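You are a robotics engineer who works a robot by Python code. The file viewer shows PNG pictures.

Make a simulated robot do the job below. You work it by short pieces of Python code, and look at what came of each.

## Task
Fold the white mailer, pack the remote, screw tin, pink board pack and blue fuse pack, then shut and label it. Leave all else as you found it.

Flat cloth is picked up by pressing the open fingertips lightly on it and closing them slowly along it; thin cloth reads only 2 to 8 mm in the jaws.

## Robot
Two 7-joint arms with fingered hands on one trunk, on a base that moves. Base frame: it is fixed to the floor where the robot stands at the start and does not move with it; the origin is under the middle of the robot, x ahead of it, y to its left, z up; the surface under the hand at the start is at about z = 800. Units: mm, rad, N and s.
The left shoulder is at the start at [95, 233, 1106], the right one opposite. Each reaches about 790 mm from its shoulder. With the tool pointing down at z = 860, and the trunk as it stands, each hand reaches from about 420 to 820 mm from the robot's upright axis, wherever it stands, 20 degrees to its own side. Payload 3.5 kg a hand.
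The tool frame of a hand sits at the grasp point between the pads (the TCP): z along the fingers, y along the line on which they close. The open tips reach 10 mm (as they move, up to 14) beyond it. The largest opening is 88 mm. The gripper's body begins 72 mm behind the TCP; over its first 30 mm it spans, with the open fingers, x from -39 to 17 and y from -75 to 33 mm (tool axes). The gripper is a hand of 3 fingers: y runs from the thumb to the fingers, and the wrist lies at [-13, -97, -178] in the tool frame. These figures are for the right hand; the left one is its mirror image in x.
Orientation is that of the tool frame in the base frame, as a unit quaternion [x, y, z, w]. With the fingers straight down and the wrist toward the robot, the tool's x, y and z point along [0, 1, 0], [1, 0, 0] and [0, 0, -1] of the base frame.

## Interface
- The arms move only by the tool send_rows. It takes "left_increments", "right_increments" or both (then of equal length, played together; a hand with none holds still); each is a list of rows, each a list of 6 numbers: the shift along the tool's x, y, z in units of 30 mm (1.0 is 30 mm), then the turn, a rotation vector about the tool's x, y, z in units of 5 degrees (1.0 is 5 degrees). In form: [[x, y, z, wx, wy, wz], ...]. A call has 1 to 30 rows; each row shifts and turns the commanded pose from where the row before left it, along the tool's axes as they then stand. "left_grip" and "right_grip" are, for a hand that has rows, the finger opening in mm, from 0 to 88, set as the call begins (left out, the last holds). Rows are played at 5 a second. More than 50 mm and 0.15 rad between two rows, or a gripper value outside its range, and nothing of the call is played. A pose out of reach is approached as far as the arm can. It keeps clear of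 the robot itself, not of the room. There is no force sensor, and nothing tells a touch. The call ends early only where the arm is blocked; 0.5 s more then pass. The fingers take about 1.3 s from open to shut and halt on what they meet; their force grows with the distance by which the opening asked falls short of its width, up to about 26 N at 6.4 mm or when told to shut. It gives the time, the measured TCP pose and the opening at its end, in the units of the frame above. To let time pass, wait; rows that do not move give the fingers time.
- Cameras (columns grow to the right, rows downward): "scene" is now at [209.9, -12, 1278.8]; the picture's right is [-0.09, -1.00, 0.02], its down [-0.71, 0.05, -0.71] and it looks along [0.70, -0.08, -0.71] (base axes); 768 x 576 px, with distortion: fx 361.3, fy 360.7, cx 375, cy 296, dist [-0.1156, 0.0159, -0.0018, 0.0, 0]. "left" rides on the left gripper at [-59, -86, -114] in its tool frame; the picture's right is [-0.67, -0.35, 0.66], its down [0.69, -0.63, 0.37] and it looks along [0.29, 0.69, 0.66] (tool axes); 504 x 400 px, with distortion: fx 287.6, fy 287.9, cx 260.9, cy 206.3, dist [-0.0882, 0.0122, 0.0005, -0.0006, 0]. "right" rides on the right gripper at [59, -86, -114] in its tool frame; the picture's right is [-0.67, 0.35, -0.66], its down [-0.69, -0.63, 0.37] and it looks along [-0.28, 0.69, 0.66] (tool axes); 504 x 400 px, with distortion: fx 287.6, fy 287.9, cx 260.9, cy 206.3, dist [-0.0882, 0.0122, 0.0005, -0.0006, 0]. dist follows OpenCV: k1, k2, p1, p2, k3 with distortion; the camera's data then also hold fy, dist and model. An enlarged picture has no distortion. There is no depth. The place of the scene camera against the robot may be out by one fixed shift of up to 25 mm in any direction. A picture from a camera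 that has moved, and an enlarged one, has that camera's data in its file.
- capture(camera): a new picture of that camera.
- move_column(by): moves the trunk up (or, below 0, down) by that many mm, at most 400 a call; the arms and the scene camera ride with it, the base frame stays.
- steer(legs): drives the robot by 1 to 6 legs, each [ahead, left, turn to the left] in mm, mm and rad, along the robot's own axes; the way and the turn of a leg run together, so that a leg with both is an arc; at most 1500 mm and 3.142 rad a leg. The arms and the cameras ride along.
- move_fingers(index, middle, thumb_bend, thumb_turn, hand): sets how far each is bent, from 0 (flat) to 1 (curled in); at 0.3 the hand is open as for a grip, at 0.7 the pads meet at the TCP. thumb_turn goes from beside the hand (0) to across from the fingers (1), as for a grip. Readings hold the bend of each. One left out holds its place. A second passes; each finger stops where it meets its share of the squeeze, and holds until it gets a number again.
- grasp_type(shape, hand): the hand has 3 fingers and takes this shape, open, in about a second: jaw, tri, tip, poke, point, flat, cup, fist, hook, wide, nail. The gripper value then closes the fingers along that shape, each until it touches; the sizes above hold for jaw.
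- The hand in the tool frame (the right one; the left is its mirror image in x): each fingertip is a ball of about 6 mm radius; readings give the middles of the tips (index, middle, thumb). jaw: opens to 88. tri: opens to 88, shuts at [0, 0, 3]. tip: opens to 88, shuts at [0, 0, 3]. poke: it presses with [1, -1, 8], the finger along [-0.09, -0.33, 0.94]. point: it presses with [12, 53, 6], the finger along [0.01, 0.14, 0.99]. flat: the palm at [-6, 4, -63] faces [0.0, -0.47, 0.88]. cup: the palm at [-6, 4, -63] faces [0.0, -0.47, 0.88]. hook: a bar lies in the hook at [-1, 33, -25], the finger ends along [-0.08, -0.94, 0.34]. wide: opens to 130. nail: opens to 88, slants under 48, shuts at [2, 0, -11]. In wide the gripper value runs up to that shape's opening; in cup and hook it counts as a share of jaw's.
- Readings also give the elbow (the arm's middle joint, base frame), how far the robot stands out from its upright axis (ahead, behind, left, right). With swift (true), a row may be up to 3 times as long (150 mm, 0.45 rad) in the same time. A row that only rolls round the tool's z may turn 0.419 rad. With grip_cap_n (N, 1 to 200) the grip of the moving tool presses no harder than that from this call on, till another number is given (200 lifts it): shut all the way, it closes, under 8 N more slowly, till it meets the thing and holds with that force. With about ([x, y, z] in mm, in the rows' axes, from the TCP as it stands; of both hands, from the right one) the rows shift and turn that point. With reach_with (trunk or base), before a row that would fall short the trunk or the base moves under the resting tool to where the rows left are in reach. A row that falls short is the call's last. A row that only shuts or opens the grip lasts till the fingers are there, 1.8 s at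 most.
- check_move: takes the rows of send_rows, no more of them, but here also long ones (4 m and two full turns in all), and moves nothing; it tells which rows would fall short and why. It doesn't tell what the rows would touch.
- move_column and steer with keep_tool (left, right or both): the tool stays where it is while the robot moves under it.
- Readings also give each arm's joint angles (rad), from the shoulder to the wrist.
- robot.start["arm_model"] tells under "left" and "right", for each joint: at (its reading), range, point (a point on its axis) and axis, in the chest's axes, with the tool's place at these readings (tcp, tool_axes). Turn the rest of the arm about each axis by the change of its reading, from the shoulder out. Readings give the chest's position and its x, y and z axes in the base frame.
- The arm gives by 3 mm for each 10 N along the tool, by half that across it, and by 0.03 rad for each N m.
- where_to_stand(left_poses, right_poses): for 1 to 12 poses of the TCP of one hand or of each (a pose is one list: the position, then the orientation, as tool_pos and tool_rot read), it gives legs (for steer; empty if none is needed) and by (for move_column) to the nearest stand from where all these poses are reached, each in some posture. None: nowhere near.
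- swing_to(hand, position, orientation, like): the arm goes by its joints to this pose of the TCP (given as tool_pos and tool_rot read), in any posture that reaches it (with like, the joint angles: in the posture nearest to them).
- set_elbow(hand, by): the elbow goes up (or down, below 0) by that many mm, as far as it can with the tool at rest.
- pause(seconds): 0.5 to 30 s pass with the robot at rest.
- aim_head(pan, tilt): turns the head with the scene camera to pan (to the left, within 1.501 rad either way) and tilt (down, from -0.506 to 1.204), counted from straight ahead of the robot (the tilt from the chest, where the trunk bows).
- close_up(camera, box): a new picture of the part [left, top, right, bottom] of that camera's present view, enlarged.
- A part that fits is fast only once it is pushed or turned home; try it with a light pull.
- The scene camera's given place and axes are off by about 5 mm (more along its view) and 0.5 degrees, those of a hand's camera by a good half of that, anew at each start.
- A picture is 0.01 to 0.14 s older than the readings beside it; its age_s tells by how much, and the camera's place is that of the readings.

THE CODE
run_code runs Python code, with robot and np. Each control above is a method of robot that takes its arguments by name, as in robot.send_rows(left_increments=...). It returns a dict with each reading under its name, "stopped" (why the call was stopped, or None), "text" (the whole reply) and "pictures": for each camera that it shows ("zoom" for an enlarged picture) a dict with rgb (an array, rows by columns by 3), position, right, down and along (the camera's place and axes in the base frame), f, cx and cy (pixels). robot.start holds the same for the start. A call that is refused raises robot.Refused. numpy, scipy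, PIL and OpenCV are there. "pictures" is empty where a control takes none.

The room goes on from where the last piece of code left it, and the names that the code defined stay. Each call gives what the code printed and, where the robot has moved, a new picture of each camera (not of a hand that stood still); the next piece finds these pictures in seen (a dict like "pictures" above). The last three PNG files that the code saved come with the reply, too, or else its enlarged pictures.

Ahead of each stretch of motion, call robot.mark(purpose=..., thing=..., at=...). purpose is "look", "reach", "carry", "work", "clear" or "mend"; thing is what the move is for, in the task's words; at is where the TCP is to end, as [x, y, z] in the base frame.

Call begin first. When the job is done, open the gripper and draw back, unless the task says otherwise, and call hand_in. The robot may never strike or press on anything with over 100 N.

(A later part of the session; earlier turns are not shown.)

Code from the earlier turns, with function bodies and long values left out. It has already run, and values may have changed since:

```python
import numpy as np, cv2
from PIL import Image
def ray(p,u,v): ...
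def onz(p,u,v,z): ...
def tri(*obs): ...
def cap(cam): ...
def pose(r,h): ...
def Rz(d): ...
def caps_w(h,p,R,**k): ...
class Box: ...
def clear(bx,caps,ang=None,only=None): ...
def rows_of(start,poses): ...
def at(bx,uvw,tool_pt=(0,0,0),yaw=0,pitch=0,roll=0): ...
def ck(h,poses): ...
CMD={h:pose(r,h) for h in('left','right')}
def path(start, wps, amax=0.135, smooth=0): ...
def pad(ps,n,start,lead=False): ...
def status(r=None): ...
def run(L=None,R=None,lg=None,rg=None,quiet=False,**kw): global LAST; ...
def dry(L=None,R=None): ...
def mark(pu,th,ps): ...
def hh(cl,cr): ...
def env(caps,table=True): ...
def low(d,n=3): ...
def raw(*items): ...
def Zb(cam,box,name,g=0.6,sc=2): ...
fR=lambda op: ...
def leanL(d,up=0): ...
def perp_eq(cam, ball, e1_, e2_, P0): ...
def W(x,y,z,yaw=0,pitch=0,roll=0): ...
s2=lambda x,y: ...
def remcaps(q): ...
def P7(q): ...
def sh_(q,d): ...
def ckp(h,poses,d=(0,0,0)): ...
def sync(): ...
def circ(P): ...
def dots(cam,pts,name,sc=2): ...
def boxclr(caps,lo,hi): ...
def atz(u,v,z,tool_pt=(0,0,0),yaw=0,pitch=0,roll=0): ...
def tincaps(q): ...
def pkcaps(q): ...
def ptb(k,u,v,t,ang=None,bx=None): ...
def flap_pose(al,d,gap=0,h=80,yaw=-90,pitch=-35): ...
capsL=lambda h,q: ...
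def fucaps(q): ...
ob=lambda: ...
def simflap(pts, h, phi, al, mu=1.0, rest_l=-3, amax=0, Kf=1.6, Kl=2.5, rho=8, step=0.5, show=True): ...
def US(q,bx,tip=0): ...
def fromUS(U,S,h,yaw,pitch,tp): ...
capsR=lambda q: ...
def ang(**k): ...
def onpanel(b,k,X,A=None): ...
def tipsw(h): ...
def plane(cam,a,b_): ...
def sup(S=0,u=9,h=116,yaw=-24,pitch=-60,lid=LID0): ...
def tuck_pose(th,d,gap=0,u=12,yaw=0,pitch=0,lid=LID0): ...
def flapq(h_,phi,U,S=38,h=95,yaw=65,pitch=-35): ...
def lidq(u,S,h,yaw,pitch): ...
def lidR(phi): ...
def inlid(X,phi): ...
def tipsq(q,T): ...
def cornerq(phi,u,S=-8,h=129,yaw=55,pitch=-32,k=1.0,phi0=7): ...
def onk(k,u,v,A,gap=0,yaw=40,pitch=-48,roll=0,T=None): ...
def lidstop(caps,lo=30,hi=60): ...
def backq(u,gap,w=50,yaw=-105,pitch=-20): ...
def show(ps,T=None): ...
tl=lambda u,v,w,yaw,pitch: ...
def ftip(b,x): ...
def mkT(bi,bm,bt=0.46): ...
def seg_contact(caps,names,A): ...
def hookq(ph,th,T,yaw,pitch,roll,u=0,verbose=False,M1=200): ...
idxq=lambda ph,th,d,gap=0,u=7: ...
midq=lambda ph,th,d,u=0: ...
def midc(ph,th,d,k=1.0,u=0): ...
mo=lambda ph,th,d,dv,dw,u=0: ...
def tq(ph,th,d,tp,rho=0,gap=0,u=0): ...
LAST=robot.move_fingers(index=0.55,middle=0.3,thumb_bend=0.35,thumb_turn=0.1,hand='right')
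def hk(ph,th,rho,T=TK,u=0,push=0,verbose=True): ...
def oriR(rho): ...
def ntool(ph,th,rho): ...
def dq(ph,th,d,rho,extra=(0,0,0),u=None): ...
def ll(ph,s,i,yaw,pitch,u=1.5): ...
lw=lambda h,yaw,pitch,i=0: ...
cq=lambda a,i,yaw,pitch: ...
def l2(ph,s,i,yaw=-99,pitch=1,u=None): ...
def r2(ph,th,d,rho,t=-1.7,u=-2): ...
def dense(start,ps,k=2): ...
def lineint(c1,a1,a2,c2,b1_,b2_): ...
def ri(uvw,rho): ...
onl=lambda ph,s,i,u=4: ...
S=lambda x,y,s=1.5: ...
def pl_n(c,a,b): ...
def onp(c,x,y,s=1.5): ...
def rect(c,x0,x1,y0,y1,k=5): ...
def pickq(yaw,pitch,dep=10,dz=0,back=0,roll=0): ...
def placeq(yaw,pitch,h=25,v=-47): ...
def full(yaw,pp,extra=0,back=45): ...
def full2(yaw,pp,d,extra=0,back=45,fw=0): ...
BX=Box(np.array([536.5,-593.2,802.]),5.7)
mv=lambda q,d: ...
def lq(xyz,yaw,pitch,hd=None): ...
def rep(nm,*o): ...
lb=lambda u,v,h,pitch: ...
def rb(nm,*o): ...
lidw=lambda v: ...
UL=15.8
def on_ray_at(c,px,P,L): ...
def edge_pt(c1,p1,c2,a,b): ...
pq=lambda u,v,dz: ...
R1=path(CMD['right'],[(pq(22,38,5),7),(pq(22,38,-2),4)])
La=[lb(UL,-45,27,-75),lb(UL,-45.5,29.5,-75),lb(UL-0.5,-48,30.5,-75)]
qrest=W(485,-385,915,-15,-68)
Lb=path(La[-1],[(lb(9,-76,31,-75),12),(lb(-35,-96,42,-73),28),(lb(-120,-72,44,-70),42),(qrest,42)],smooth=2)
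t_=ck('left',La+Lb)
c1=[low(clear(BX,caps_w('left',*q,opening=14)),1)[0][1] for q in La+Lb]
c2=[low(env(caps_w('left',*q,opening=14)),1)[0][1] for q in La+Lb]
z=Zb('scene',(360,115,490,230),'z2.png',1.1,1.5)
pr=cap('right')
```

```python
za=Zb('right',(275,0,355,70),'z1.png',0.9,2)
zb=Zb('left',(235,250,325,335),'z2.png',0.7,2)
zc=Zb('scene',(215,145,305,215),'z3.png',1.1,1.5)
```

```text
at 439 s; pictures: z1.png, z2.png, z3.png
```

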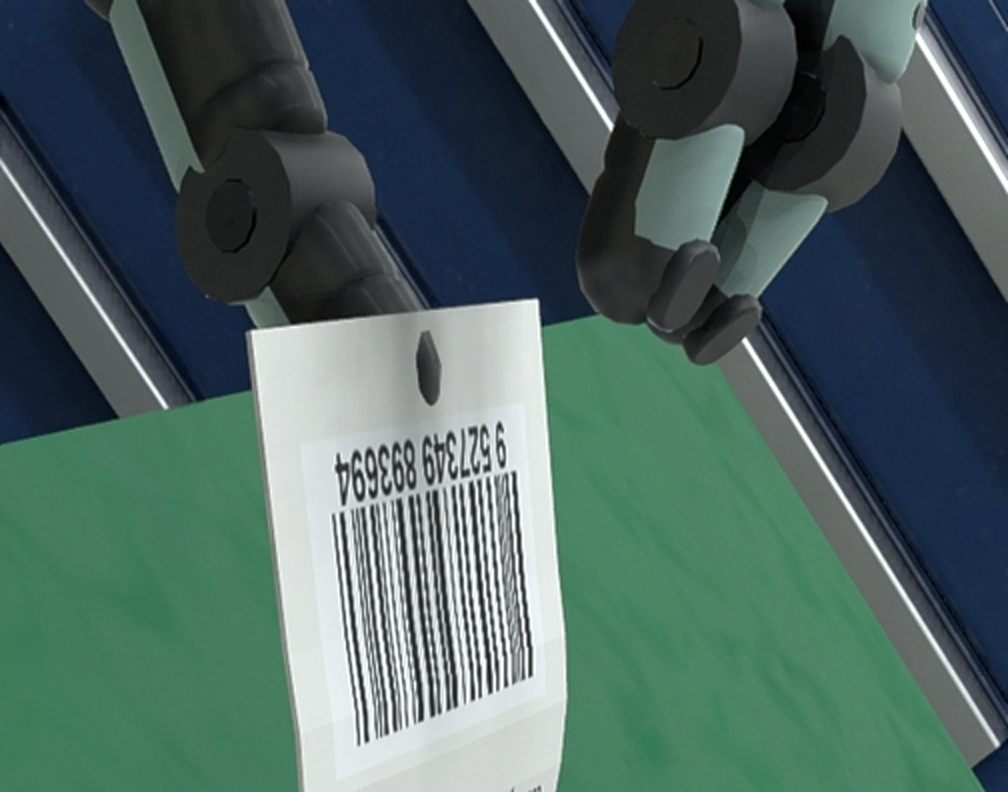

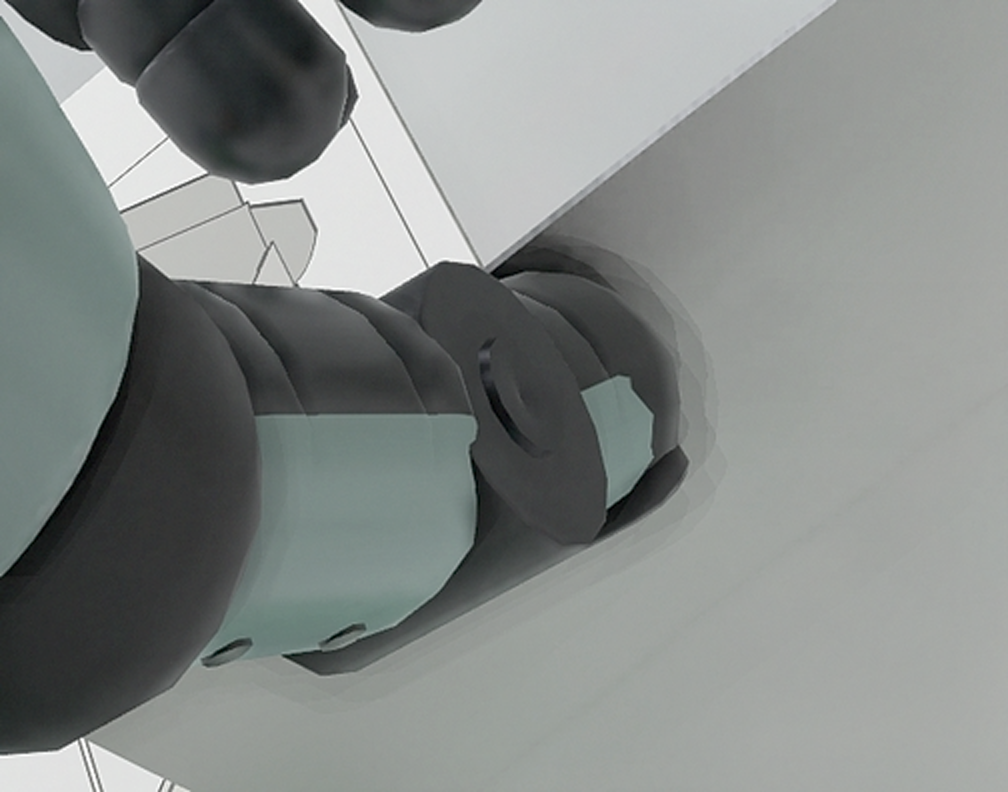

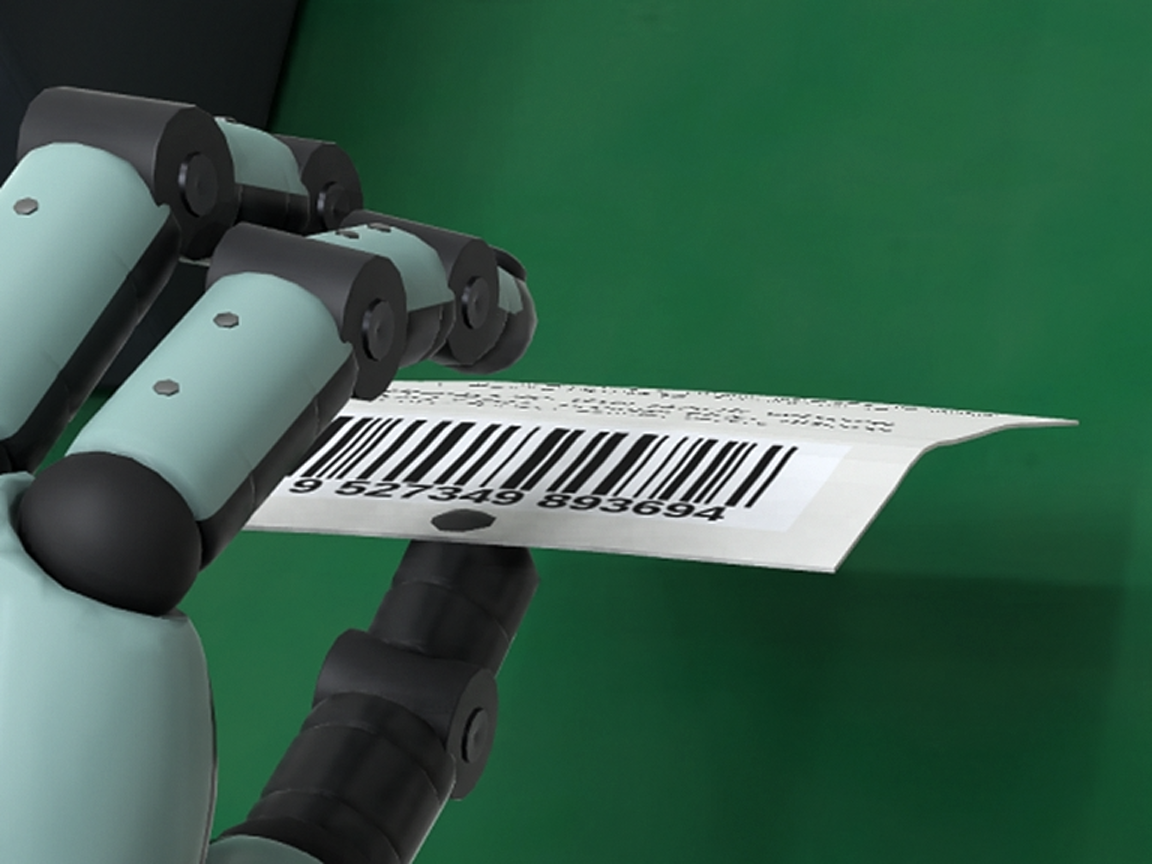

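```python
pl=cap('left'); pr=cap('right'); pL,RL=pose(LAST,'left')
zb=Zb('left',(230,210,430,400),'z2.png',0.8,2)
zr=Zb('right',(265,10,365,150),'z1.png',0.9,2)
z=Zb('scene',(320,100,520,250),'z3.png',1.1,1.5)
```

```text
at 439 s; pictures: z2.png, z1.png, z3.png
```

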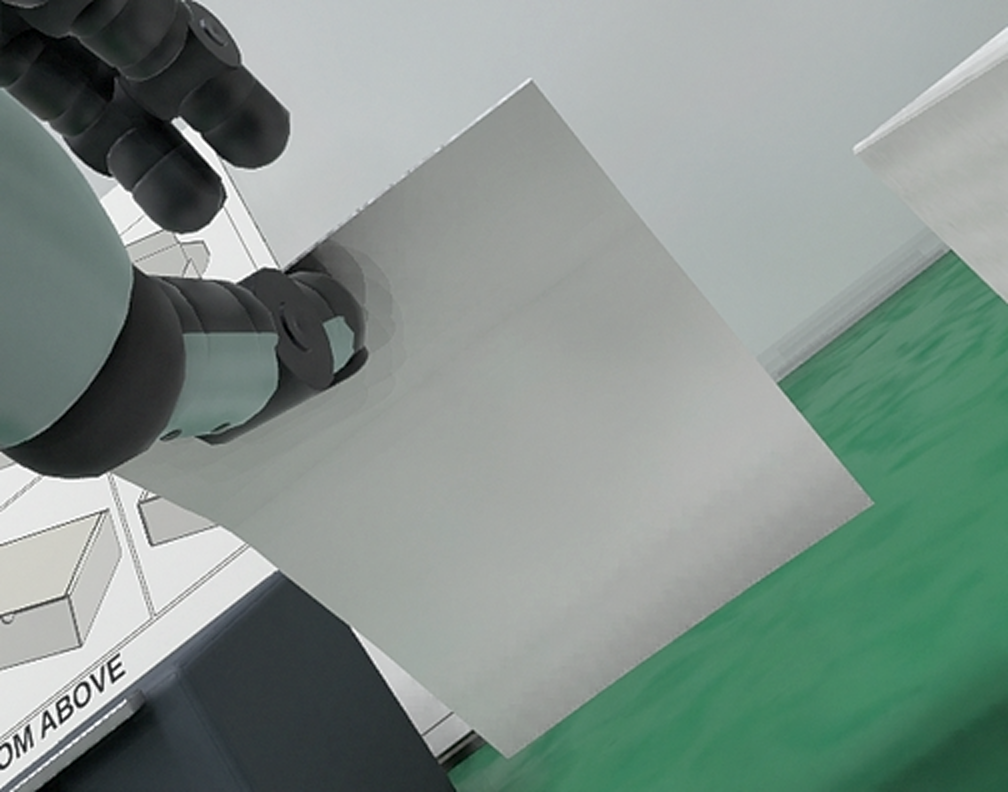

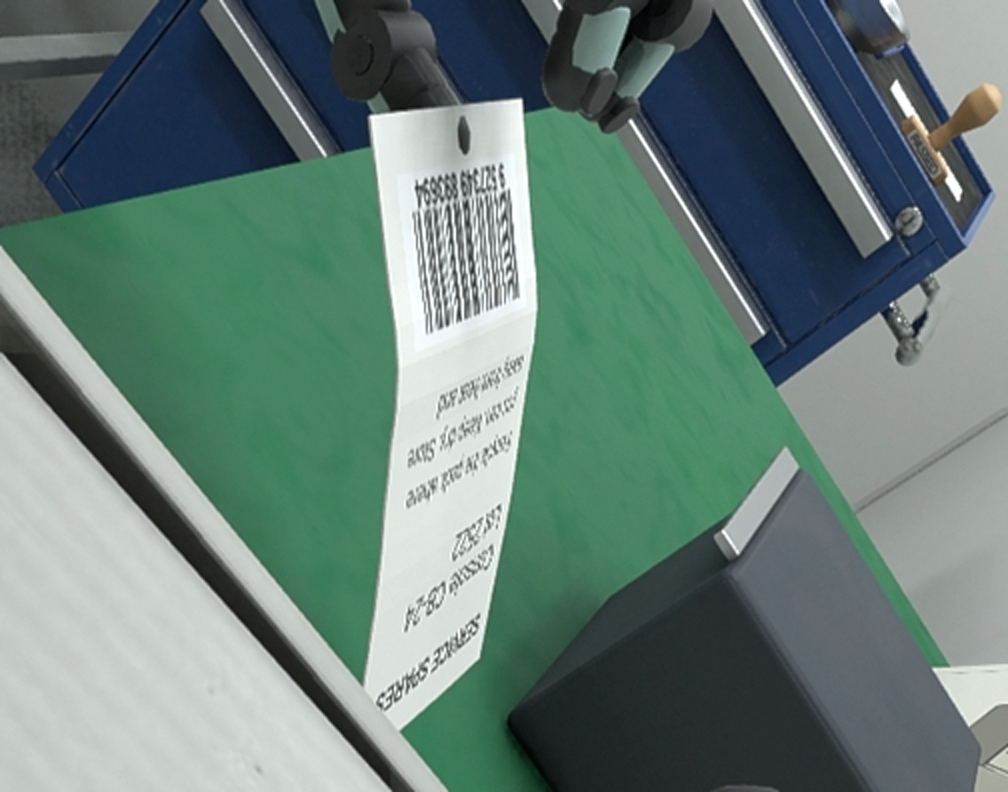

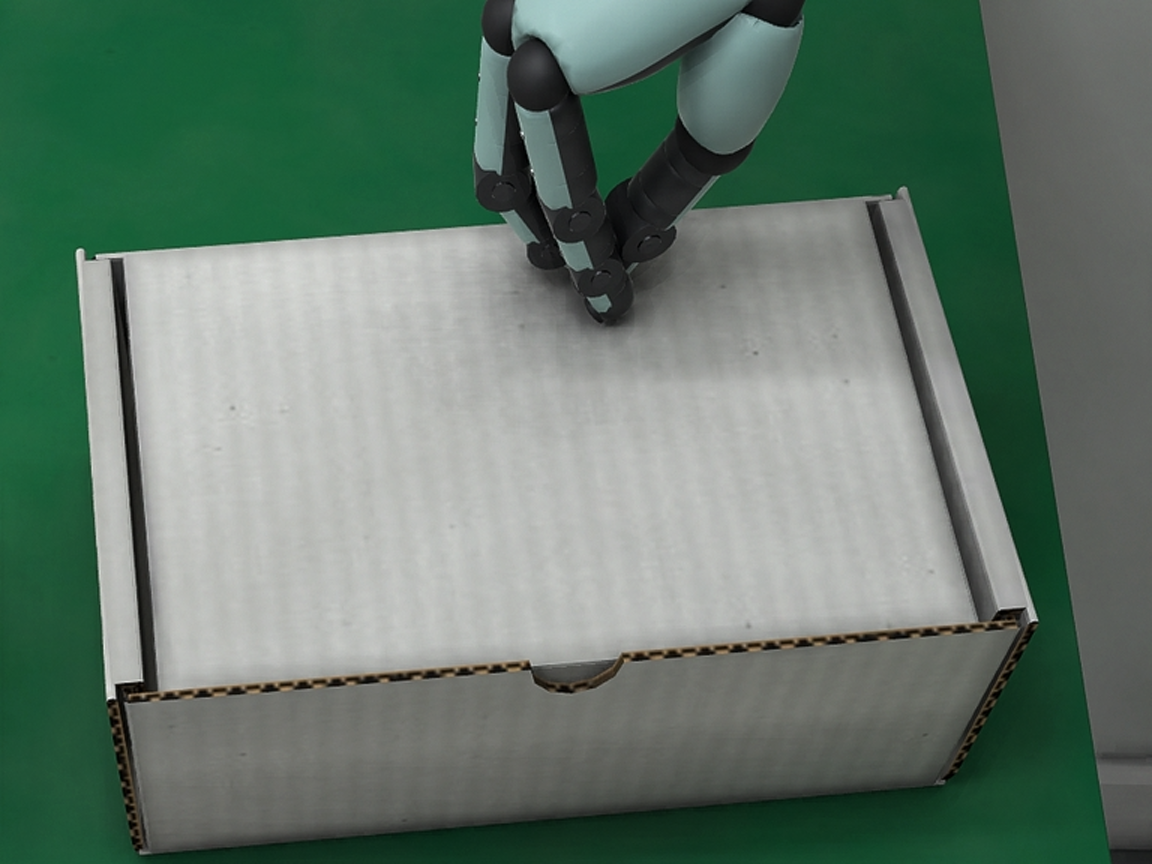

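```python
for nm,px in (('BL',(80,251)),('BR',(903,189)),('FL',(107,700)),('FR',(1037,623))): print(nm,np.round(BX.b(onz(z,*S(*px),802+73)),1))
cs=np.array([onz(z,*S(*px),802+73) for px in ((80,251),(903,189),(107,700),(1037,623))]); e=(cs[1]-cs[0])+(cs[3]-cs[2]); hdn=np.degrees(np.arctan2(e[0],-e[1])); on=cs.mean(0); on[2]=802
A_=dict(BX.ang); BX=Box(on-Rz(hdn)[:,1]*0.2,hdn); BX.ang=A_; print(BX.o,BX.hd)
th=tipsw('left')[2]
def rp(nm,*o):
    X,res=tri(*o); print(nm,'rel thumb',np.round((X-th)@BX.R,1),res); return X
NR=rp('NR',(zc,)+S(835,572),(zb,)+S(532,78,2),(zr,)+S(368,115,2)); rp('NR SL',(zc,)+S(835,572),(zb,)+S(532,78,2)); rp('NR SR',(zc,)+S(835,572),(zr,)+S(368,115,2))
FRr=rp('FR',(zc,)+S(1078,423),(zb,)+S(874,502,2)); FL=rp('FL',(zb,)+S(511,758,2),(zr,)+S(480,659,2)); SP=rp('spot',(zc,)+S(463,520),(zr,)+S(464,135,2))
HR=rp('hingeR',(zc,)+S(925,448),(zr,)+S(397,375,2))
print(np.linalg.norm(FRr-NR),np.linalg.norm(FRr-FL),np.linalg.norm(HR-NR))
# near edge direction from scene and right camera lines
n1=np.cross(ray(zc,*S(835,572))[1],ray(zc,*S(250,531))[1]); n2=np.cross(ray(zr,*S(368,115,2))[1],ray(zr,*S(522,99,2))[1]); n3=np.cross(ray(zb,*S(532,78,2))[1],ray(zb,*S(290,266,2))[1])
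for a,b in ((n1,n2),(n1,n3),(n2,n3)):
    d=np.cross(a,b); d/=np.linalg.norm(d); d=d@BX.R; print('near edge dir',np.round(d*np.sign(d[0]),3))
n1=np.cross(ray(zb,*S(874,502,2))[1],ray(zb,*S(511,758,2))[1]); n2=np.cross(ray(zr,*S(480,659,2))[1],ray(zr,*S(402,730,2))[1]); d=np.cross(n1,n2); d/=np.linalg.norm(d); d=d@BX.R; print('far edge dir',d*np.sign(d[0]), ((FRr-FL)@BX.R)/np.linalg.norm(FRr-FL))
```

```text
BL [-108.8   69.8   73. ]
BR [108.8  68.2  73. ]
FL [-110.9  -70.7   73. ]
FR [108.5 -72.7  73. ]
[ 535.1 -592.9  802. ] 5.2252697500144825
NR rel thumb [38.1 -8.   5.1] [1.7, 2.1, 1.9]
NR SL rel thumb [38.2 -4.9  3.7] [0.7, 0.7]
NR SR rel thumb [38.8 -8.8  7.1] [1.0, 1.0]
FR rel thumb [ 51.   82.8 -73.5] [1.2, 1.2]
FL rel thumb [-26.1  89.5 -69.3] [2.4, 2.4]
spot rel thumb [-0.4  2.6  6.4] [1.0, 1.0]
hingeR rel thumb [ 43.8  24.7 -12.7] [1.1, 1.1]
120.7441231541059 77.51441156237559 37.61545990253025
near edge dir [ 1.  -0.2 -0. ]
near edge dir [ 1.  -0.2 -0. ]
near edge dir [ 1.  -0.2 -0. ]
far edge dir [ 1.  -0.2 -0. ] [ 1.  -0.1 -0.1]
at 439 s; pictures: none, as the robot has not moved
```

```python
Tt=np.array(LAST['left_fingertips']); YL=-11.0
tb=lambda u,v,h,pitch,roll=0: at(BX,(u,v,71+h),Tt[2],YL,pitch,roll)
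for pit in (-60,-66,-72):
    c=caps_w('left',*tb(20,-48,15,pit),tips=Tt); print(pit,low(clear(BX,c),2),low(env(c),1))
qA=tb(20,-44,64,-88)
C2=path(CMD['left'],[(tb(-190,-38,72,-78),18),(tb(-110,-42,78,-88),32),(tb(-5,-44,68,-88),30),(qA,14)],smooth=2)
C3=path(qA,[(tb(20,-44,48,-88),7),(tb(20,-47,30,-78),7),(tb(20,-48,15,-66),6)],smooth=1)
Rl=path(CMD['right'],[(pq(20,40,62),16)])
print(len(C2),len(Rl),ck('left',C2+C3+[tb(15,-75,15,-66),tb(-20,-95,35,-68)]))
print([np.round(BX.b(q[0]+q[1]@Tt[2])).tolist() for q in C2])
```

```text
-60 [('F', 7.0, 'thumb'), ('lid', 10.9, 'thumb')] [('table', 77.5, 'thumb')]
-66 [('F', 4.6, 'thumb'), ('lid', 8.5, 'thumb')] [('table', 70.7, 'cam')]
-72 [('F', 2.3, 'thumb'), ('lid', 6.2, 'thumb')] [('table', 58.7, 'cam')]
11 5 every row is in reach
[[-204.0, -35.0, 113.0], [-195.0, -37.0, 127.0], [-179.0, -38.0, 138.0], [-155.0, -40.0, 144.0], [-126.0, -41.0, 147.0], [-96.0, -42.0, 146.0], [-67.0, -43.0, 145.0], [-39.0, -43.0, 142.0], [-14.0, -44.0, 140.0], [5.0, -44.0, 137.0], [20.0, -44.0, 135.0]]
at 439 s; pictures: scene
```

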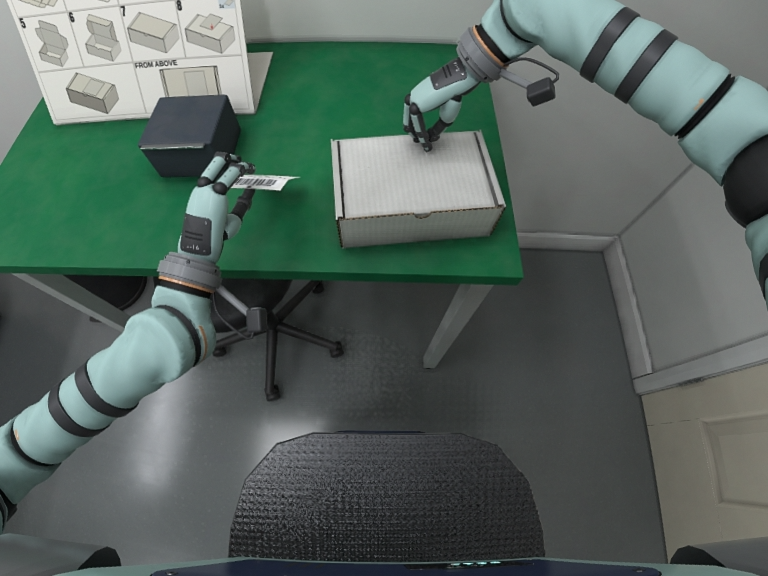

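```python
qA=tb(20,-44,70,-88)
C2=path(CMD['left'],[(tb(-196,-38,80,-79),18),(tb(-110,-42,86,-88),32),(tb(-5,-44,75,-88),30),(qA,14)],smooth=2)
t_=robot.check_move(left_increments=rows_of(CMD['left'],C2),right_increments=rows_of(CMD['right'],pad(Rl,len(C2),CMD['right'])))['text']; assert 'every row is in reach' in t_, t_
mark('mend','label: bring it back over its place on the lid',qA)
run(C2,Rl)
z=Zb('scene',(320,100,520,250),'z2.png',1.1,1.5)
pl=cap('left'); pr=cap('right'); raw((pr,2),(z,1.5),(pl,2)); print(BX.b(tipsw('left')))
```

```text
left uvw [ 19.4 -47.  156.7] err [ 0.7 -0.6 -0.2] rot(deg) [-0.   0.1 -0.2] open 15.1 [0.64, 0.64, 0.63, 1.0] tips [[-4.8, 12.7, 3.1], [9.8, 13.1, 3.2], [0.4, -15.4, 3.2]]
right uvw [ 20.7  41.4 141.4] err [0.7 2.4 0.9] rot(deg) [0.1 0.2 0. ] open 0.0 [0.72, 0.72, 0.74, 1.0] tips [[4.9, -2.8, 2.1], [-9.0, -0.4, 2.0], [-1.6, 0.6, 0.0]]
t 441.7 stopped None chest [40.5, -547.7, 1093.2]
[[ 24.8 -44.5 169.3]
 [ 10.5 -41.5 169.7]
 [ 19.5 -44.4 141.2]]
at 443 s; pictures: scene, right, left, z1.png, z2.png, z3.png
```

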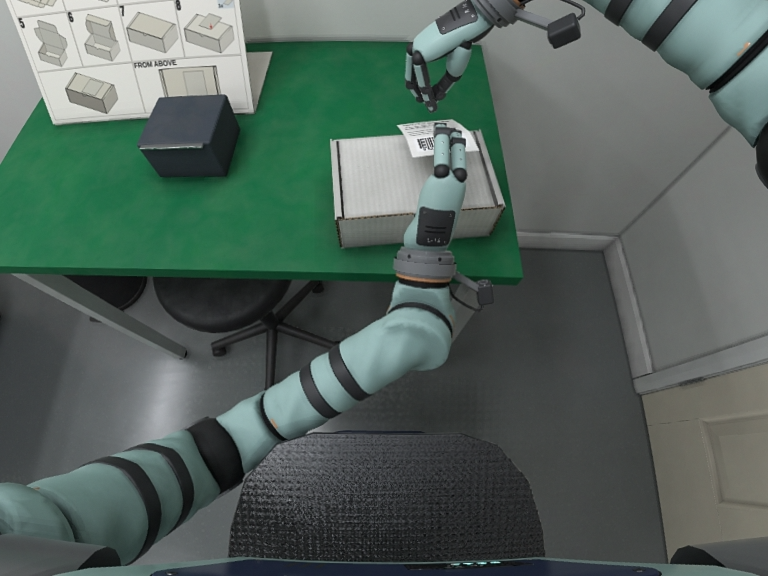

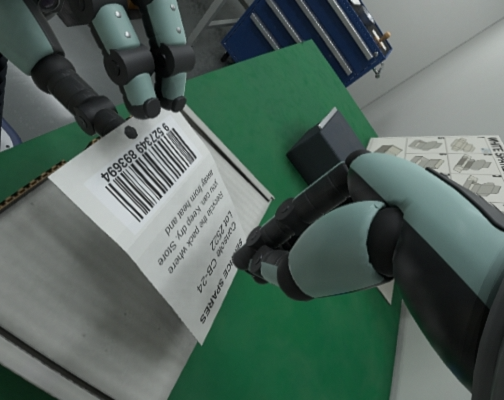

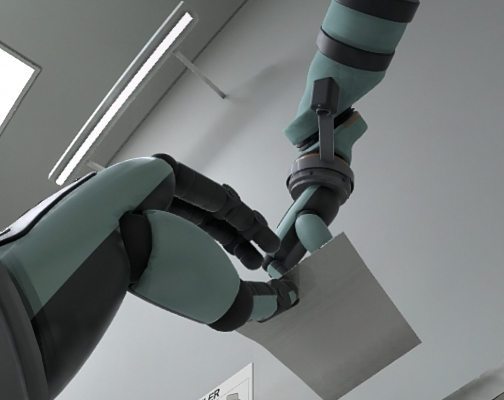

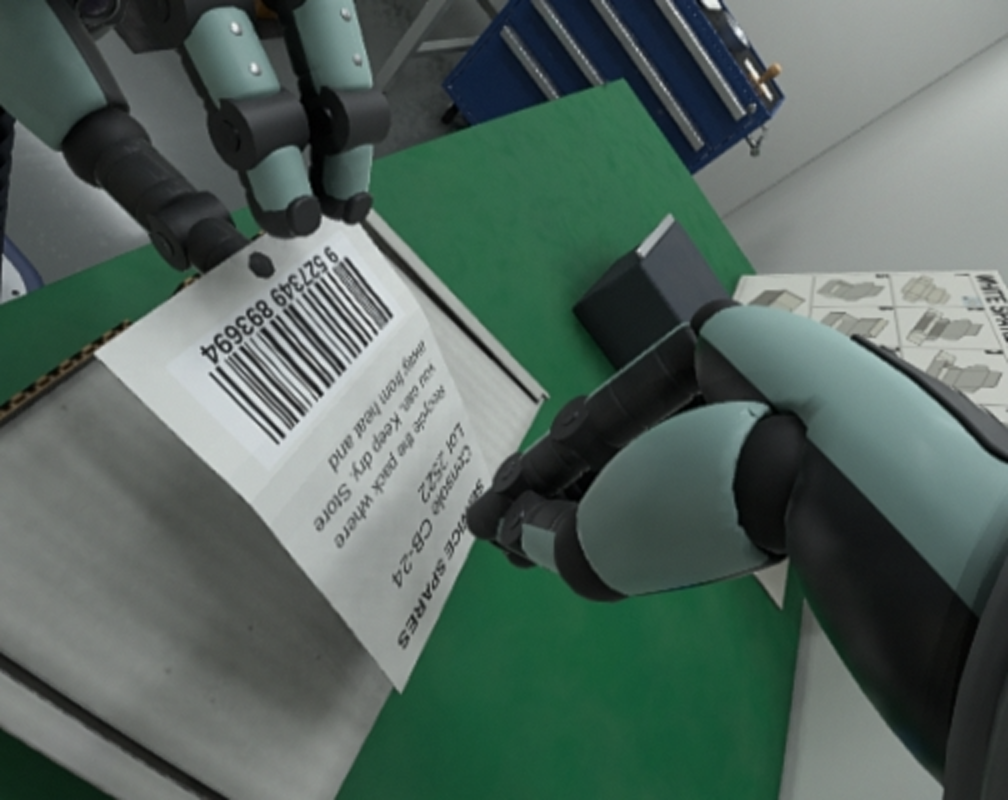

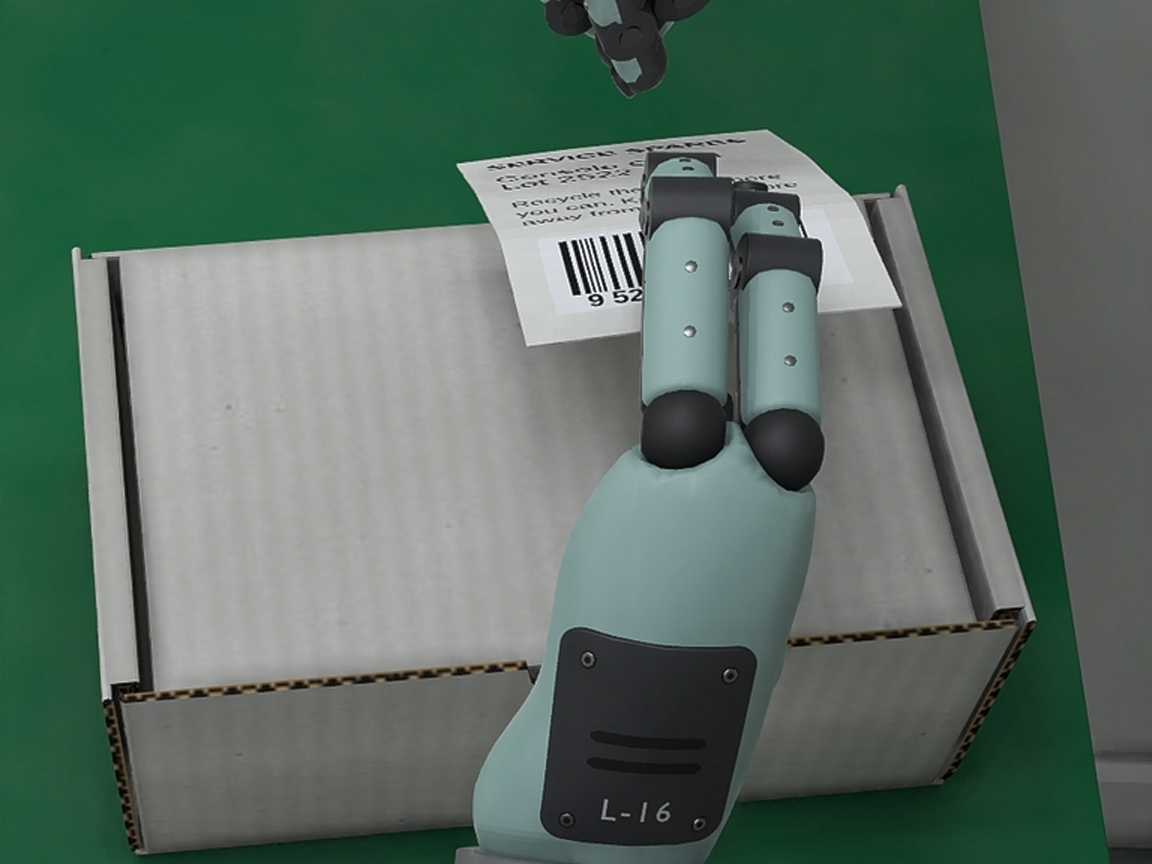

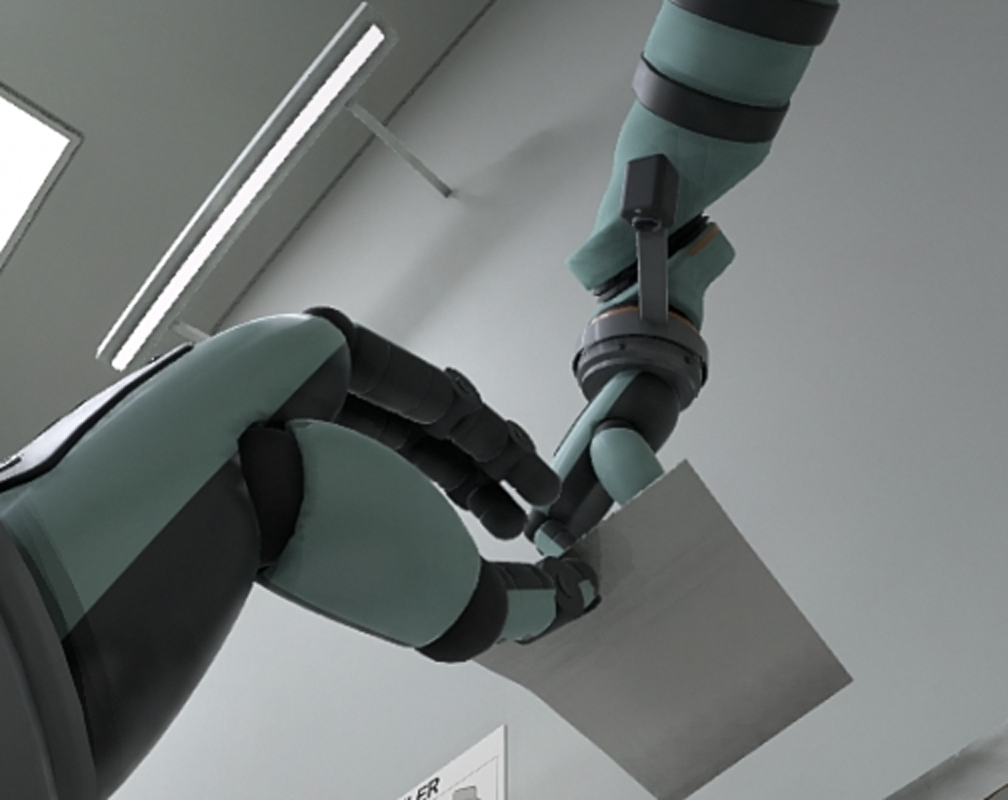

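```python
status()
print(BX, YL)
```

```text
left uvw [ 19.4 -47.  156.7] err [ 0.7 -0.6 -0.2] rot(deg) [-0.   0.1 -0.2] open 15.1 [0.64, 0.64, 0.63, 1.0] tips [[-4.8, 12.7, 3.1], [9.8, 13.1, 3.2], [0.4, -15.4, 3.2]]
right uvw [ 20.7  41.4 141.4] err [0.7 2.4 0.9] rot(deg) [0.1 0.2 0. ] open 0.0 [0.72, 0.72, 0.74, 1.0] tips [[4.9, -2.8, 2.1], [-9.0, -0.4, 2.0], [-1.6, 0.6, 0.0]]
t 441.7 stopped None chest [40.5, -547.7, 1093.2]
<Box object at 0x7f7c9e802270> -11.0
at 443 s; pictures: none, as the robot has not moved
```

```python
z=Zb('scene',(320,100,520,250),'z1.png',1.0,1.5)
pr=cap('right'); pl=cap('left')
Image.fromarray(cv2.resize(pr['rgb'],None,fx=2,fy=2,interpolation=cv2.INTER_CUBIC)).save('z2.png')
Image.fromarray(cv2.resize(pl['rgb'],None,fx=2,fy=2,interpolation=cv2.INTER_CUBIC)).save('z3.png')
print(z['rgb'].shape)
```

```text
(576, 768, 3)
at 443 s; pictures: z1.png, z2.png, z3.png
```

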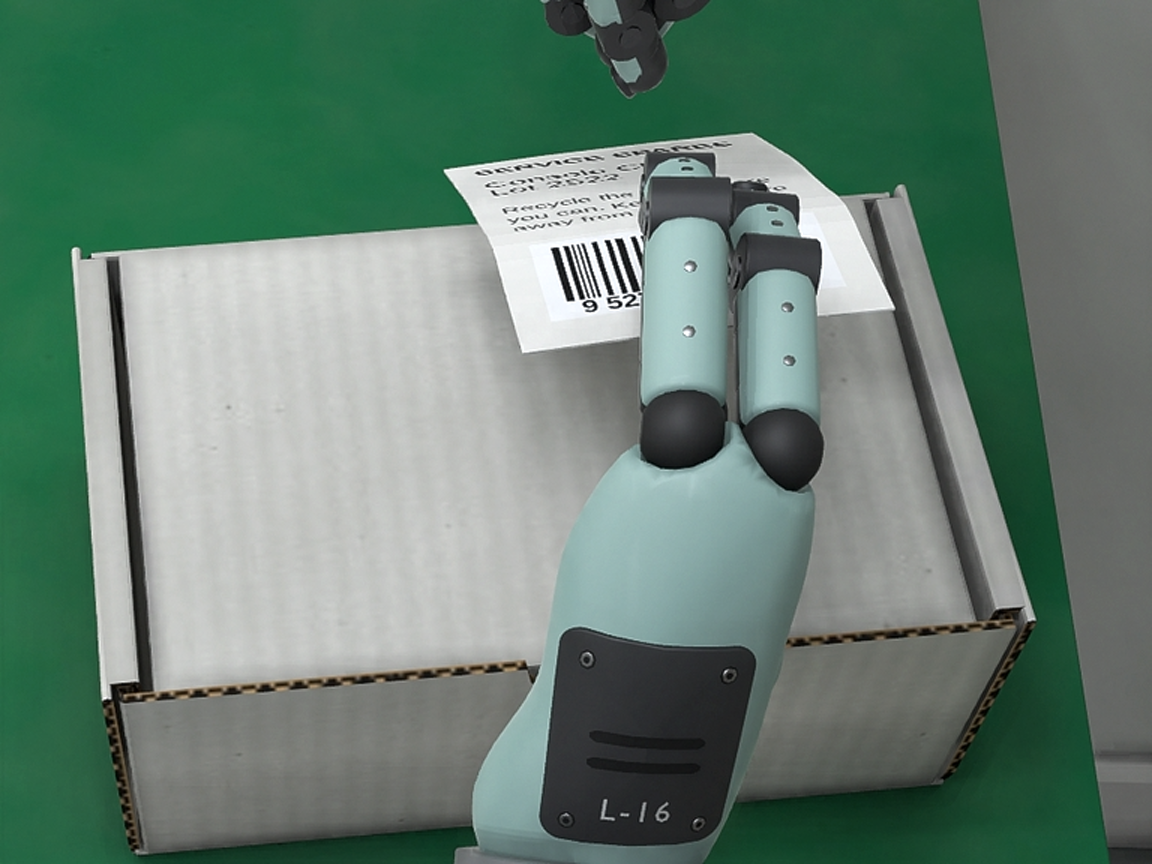

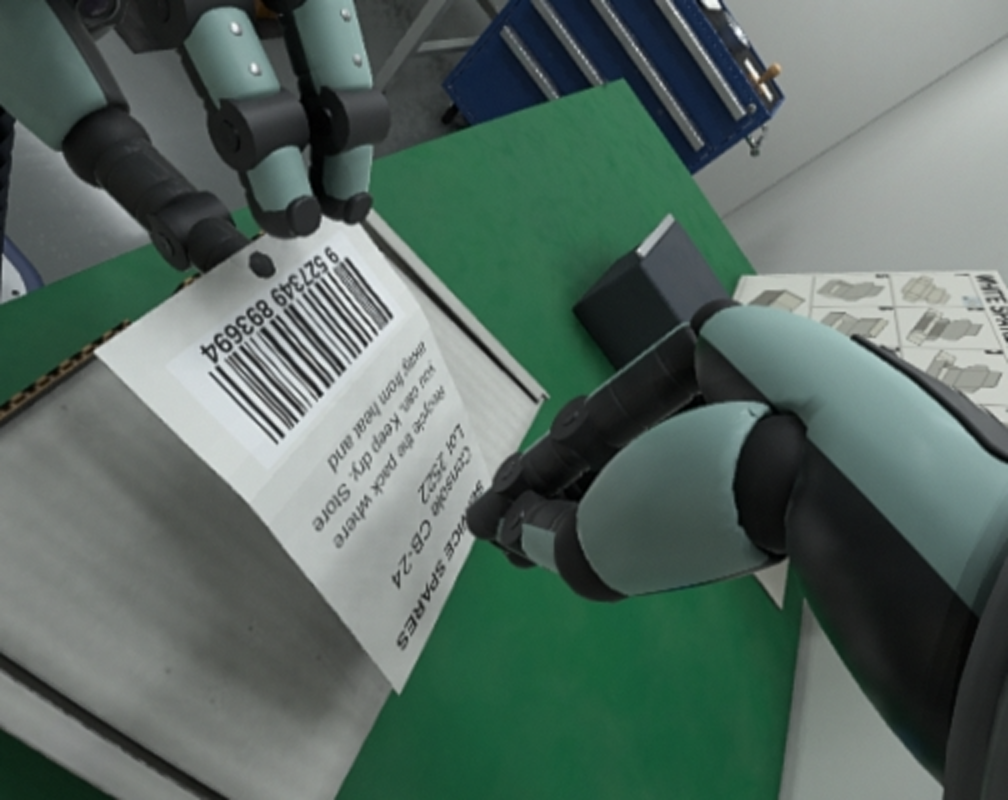

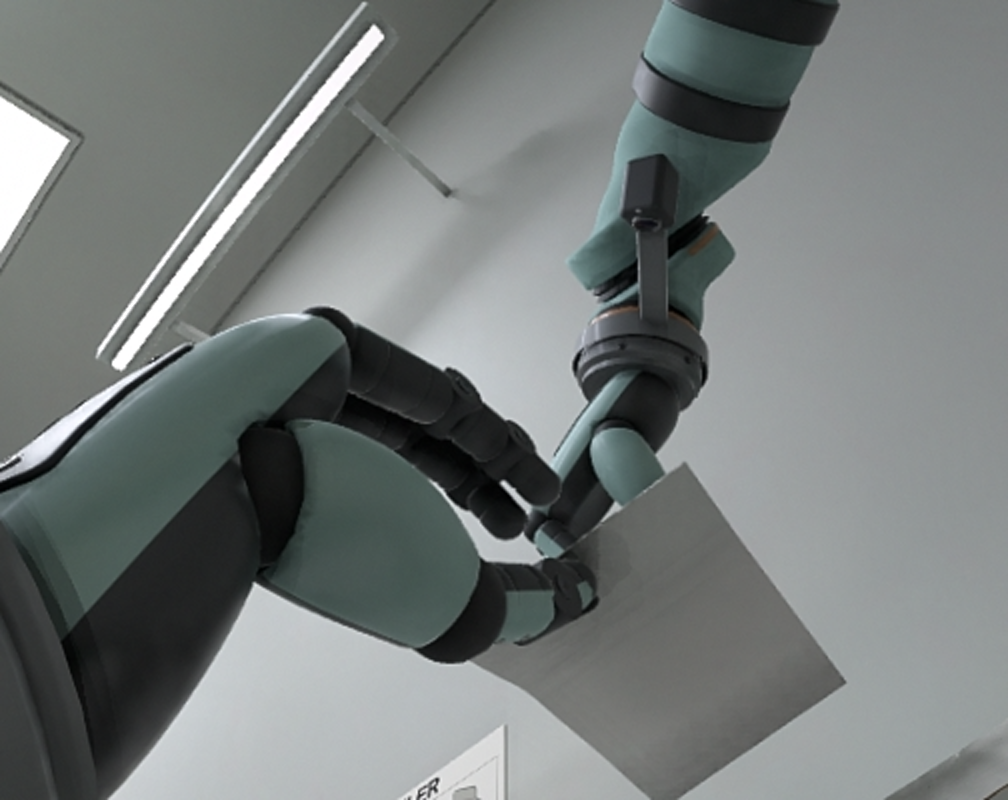

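```python
NR=rb('NR',(z,)+S(894,309),(pr,)+S(95,351,2),(pl,)+S(685,462,2))
FR=rb('FR',(z,)+S(751,133),(pr,)+S(399,693,2),(pl,)+S(846,682,2))
rb('NR',(z,)+S(894,309),(pr,)+S(95,351,2))
rb('FR',(z,)+S(751,133),(pr,)+S(399,693,2))
rb('NR',(z,)+S(894,309),(pl,)+S(685,462,2))
rb('FR',(z,)+S(751,133),(pl,)+S(846,682,2))
for nm,p,w in (('NL',(523,352),NR[2]),('FL',(444,168),FR[2])):
    for dw in (-5,0,5): print(nm,dw,np.round(BX.b(onz(z,*S(*p),802+w+dw)),1))
print([np.round(BX.b(t),1) for t in tipsw('left')])
print([np.round(BX.b(t),1) for t in tipsw('right')])
# box corners check
for nm,p,w in (('lidFL',(120,257),70),('lidFR',(866,197),70),('lidNL',(152,690),66),('lidNR',(978,622),66)):
    print(nm,np.round(BX.b(onz(z,*S(*p),802+w)),1))
```

```text
NR [ 59.8 -46.6 148.3] [1.3, 1.4, 1.6]
FR [ 59.3  57.9 101.4] [2.4, 1.5, 1.4]
NR [ 60.3 -47.2 150.1] [0.5, 0.5]
FR [ 59.6  55.2 105.5] [1.0, 1.0]
NR [ 59.9 -44.9 148. ] [0.9, 0.9]
FR [ 59.8  61.2 100.9] [1.3, 1.3]
NL -5 [-14.8 -43.9 143.3]
NL 0 [-16.  -48.8 148.3]
NL 5 [-17.2 -53.6 153.3]
FL -5 [-15.   62.8  96.4]
FL 0 [-16.   57.1 101.4]
FL 5 [-17.   51.4 106.4]
[array([ 24.8, -44.5, 169.3]), array([ 10.5, -41.5, 169.7]), array([ 19.5, -44.4, 141.2])]
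[array([ 23.4,  36.5, 139.3]), array([ 21. ,  50.4, 139.4]), array([ 20. ,  43. , 141.4])]
lidFL [-97.8  69.8  70. ]
lidFR [100.2  71.   70. ]
lidNL [-98.5 -63.6  66. ]
lidNR [ 99.7 -64.   66. ]
at 443 s; pictures: none, as the robot has not moved
```

```python
qL=tb(18,-48,15,-66)
Lp=path(CMD['left'],[(tb(18,-44,48,-88),9),(tb(18,-47,30,-78),6),(qL,5)],smooth=1)
Rp=path(CMD['right'],[(pq(20,38,22),4)])
print(len(Lp),len(Rp))
dry(Lp,Rp)
tl=LAST['left_fingertips']; tr=LAST['right_fingertips']
cl=caps_w('left',*qL,tips=tl)
print(low(clear(BX,cl)))
n=max(len(Lp),len(Rp)); 
print([hh(caps_w('left',*a,tips=tl),caps_w('right',*b,tips=tr))[0] for a,b in zip(pad(Lp,n,None),pad(Rp,n,None))])
for u in (-5,20,45):
    for v in (38,0):
        print(u,v,hh(cl,caps_w('right',*pq(u,v,-3),tips=tr)),hh(cl,caps_w('right',*pq(u,v,12),tips=tr)))
print(BX.ang)
```

```text
9 11
11 rows; ['every row is in reach']
[('F', 4.9, 'thumb'), ('lid', 8.7, 'thumb'), ('tuck', 9.9, 'thumb')]
[61.8, 61.8, 61.3, 60.6, 59.7, 58.6, 57.2, 55.6, 54.0, 53.8, 53.6]
-5 38 (52.4, 'midtip', 'thenar') (57.0, 'midtip', 'thumb')
-5 0 (16.7, 'midtip', 'thenar') (19.1, 'midtip', 'thumb')
20 38 (54.0, 'midtip', 'idx') (53.7, 'midtip', 'idx')
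20 0 (17.2, 'midtip', 'idx') (16.1, 'midtip', 'idx')
45 38 (54.7, 'midtip', 'idx') (55.2, 'midtip', 'idx')
45 0 (18.1, 'midtip', 'idx') (18.4, 'idxtip', 'idx')
{'oL': 90, 'tL': 90, 'iL': 90, 'F': 91, 'B': 91, 'eBR': np.float64(87.40612908682458), 'eFR': 87, 'lid': 91, 'dR': 90, 'oR': 90, 'eFL': 90, 'eBL': 90, 'tR': 90, 'iR': 90, 'dL': 90, 'tuck': 90}
at 443 s; pictures: scene
```

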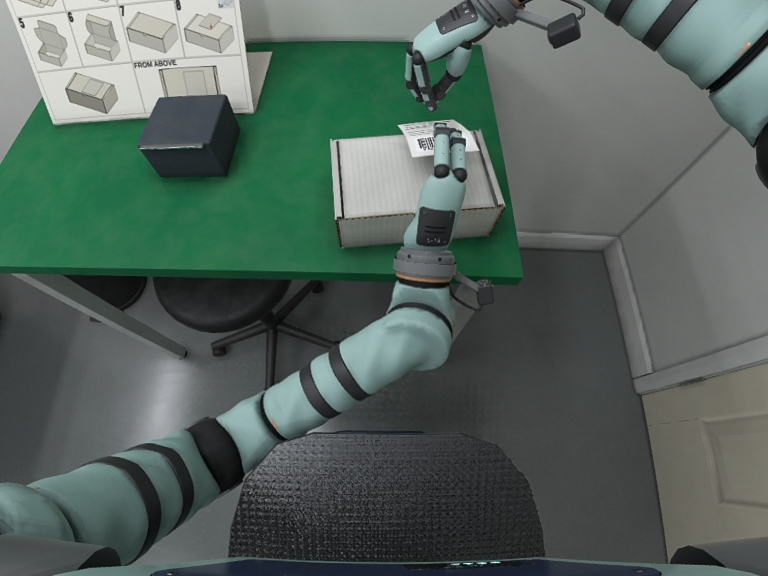

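```python
mark('carry','label',qL)
run(Lp,Rp)
z=Zb('scene',(320,100,520,250),'z1.png',1.0,1.5)
pr=cap('right'); pl=cap('left')
Image.fromarray(cv2.resize(pr['rgb'],None,fx=2,fy=2,interpolation=cv2.INTER_CUBIC)).save('z2.png')
Image.fromarray(cv2.resize(pl['rgb'],None,fx=2,fy=2,interpolation=cv2.INTER_CUBIC)).save('z3.png')
```

```text
left uvw [ 17.4 -44.8 100.8] err [-0.5 -0.4 -0.9] rot(deg) [0.1 0.  0.2] open 17.0 [0.64, 0.64, 0.62, 1.0] tips [[-4.8, 12.7, 3.1], [9.8, 13.1, 3.2], [0.0, -17.1, 2.9]]
right uvw [17.9 35.3 99.9] err [-2.1 -1.7 -0.5] rot(deg) [ 0.   0.2 -0.1] open 0.0 [0.72, 0.72, 0.74, 1.0] tips [[4.9, -2.8, 2.1], [-9.0, -0.4, 2.0], [-1.6, 0.6, 0.0]]
t 446.0 stopped None chest [40.3, -548.0, 1093.7]
at 446 s; pictures: scene, right, left, z1.png, z2.png, z3.png
```

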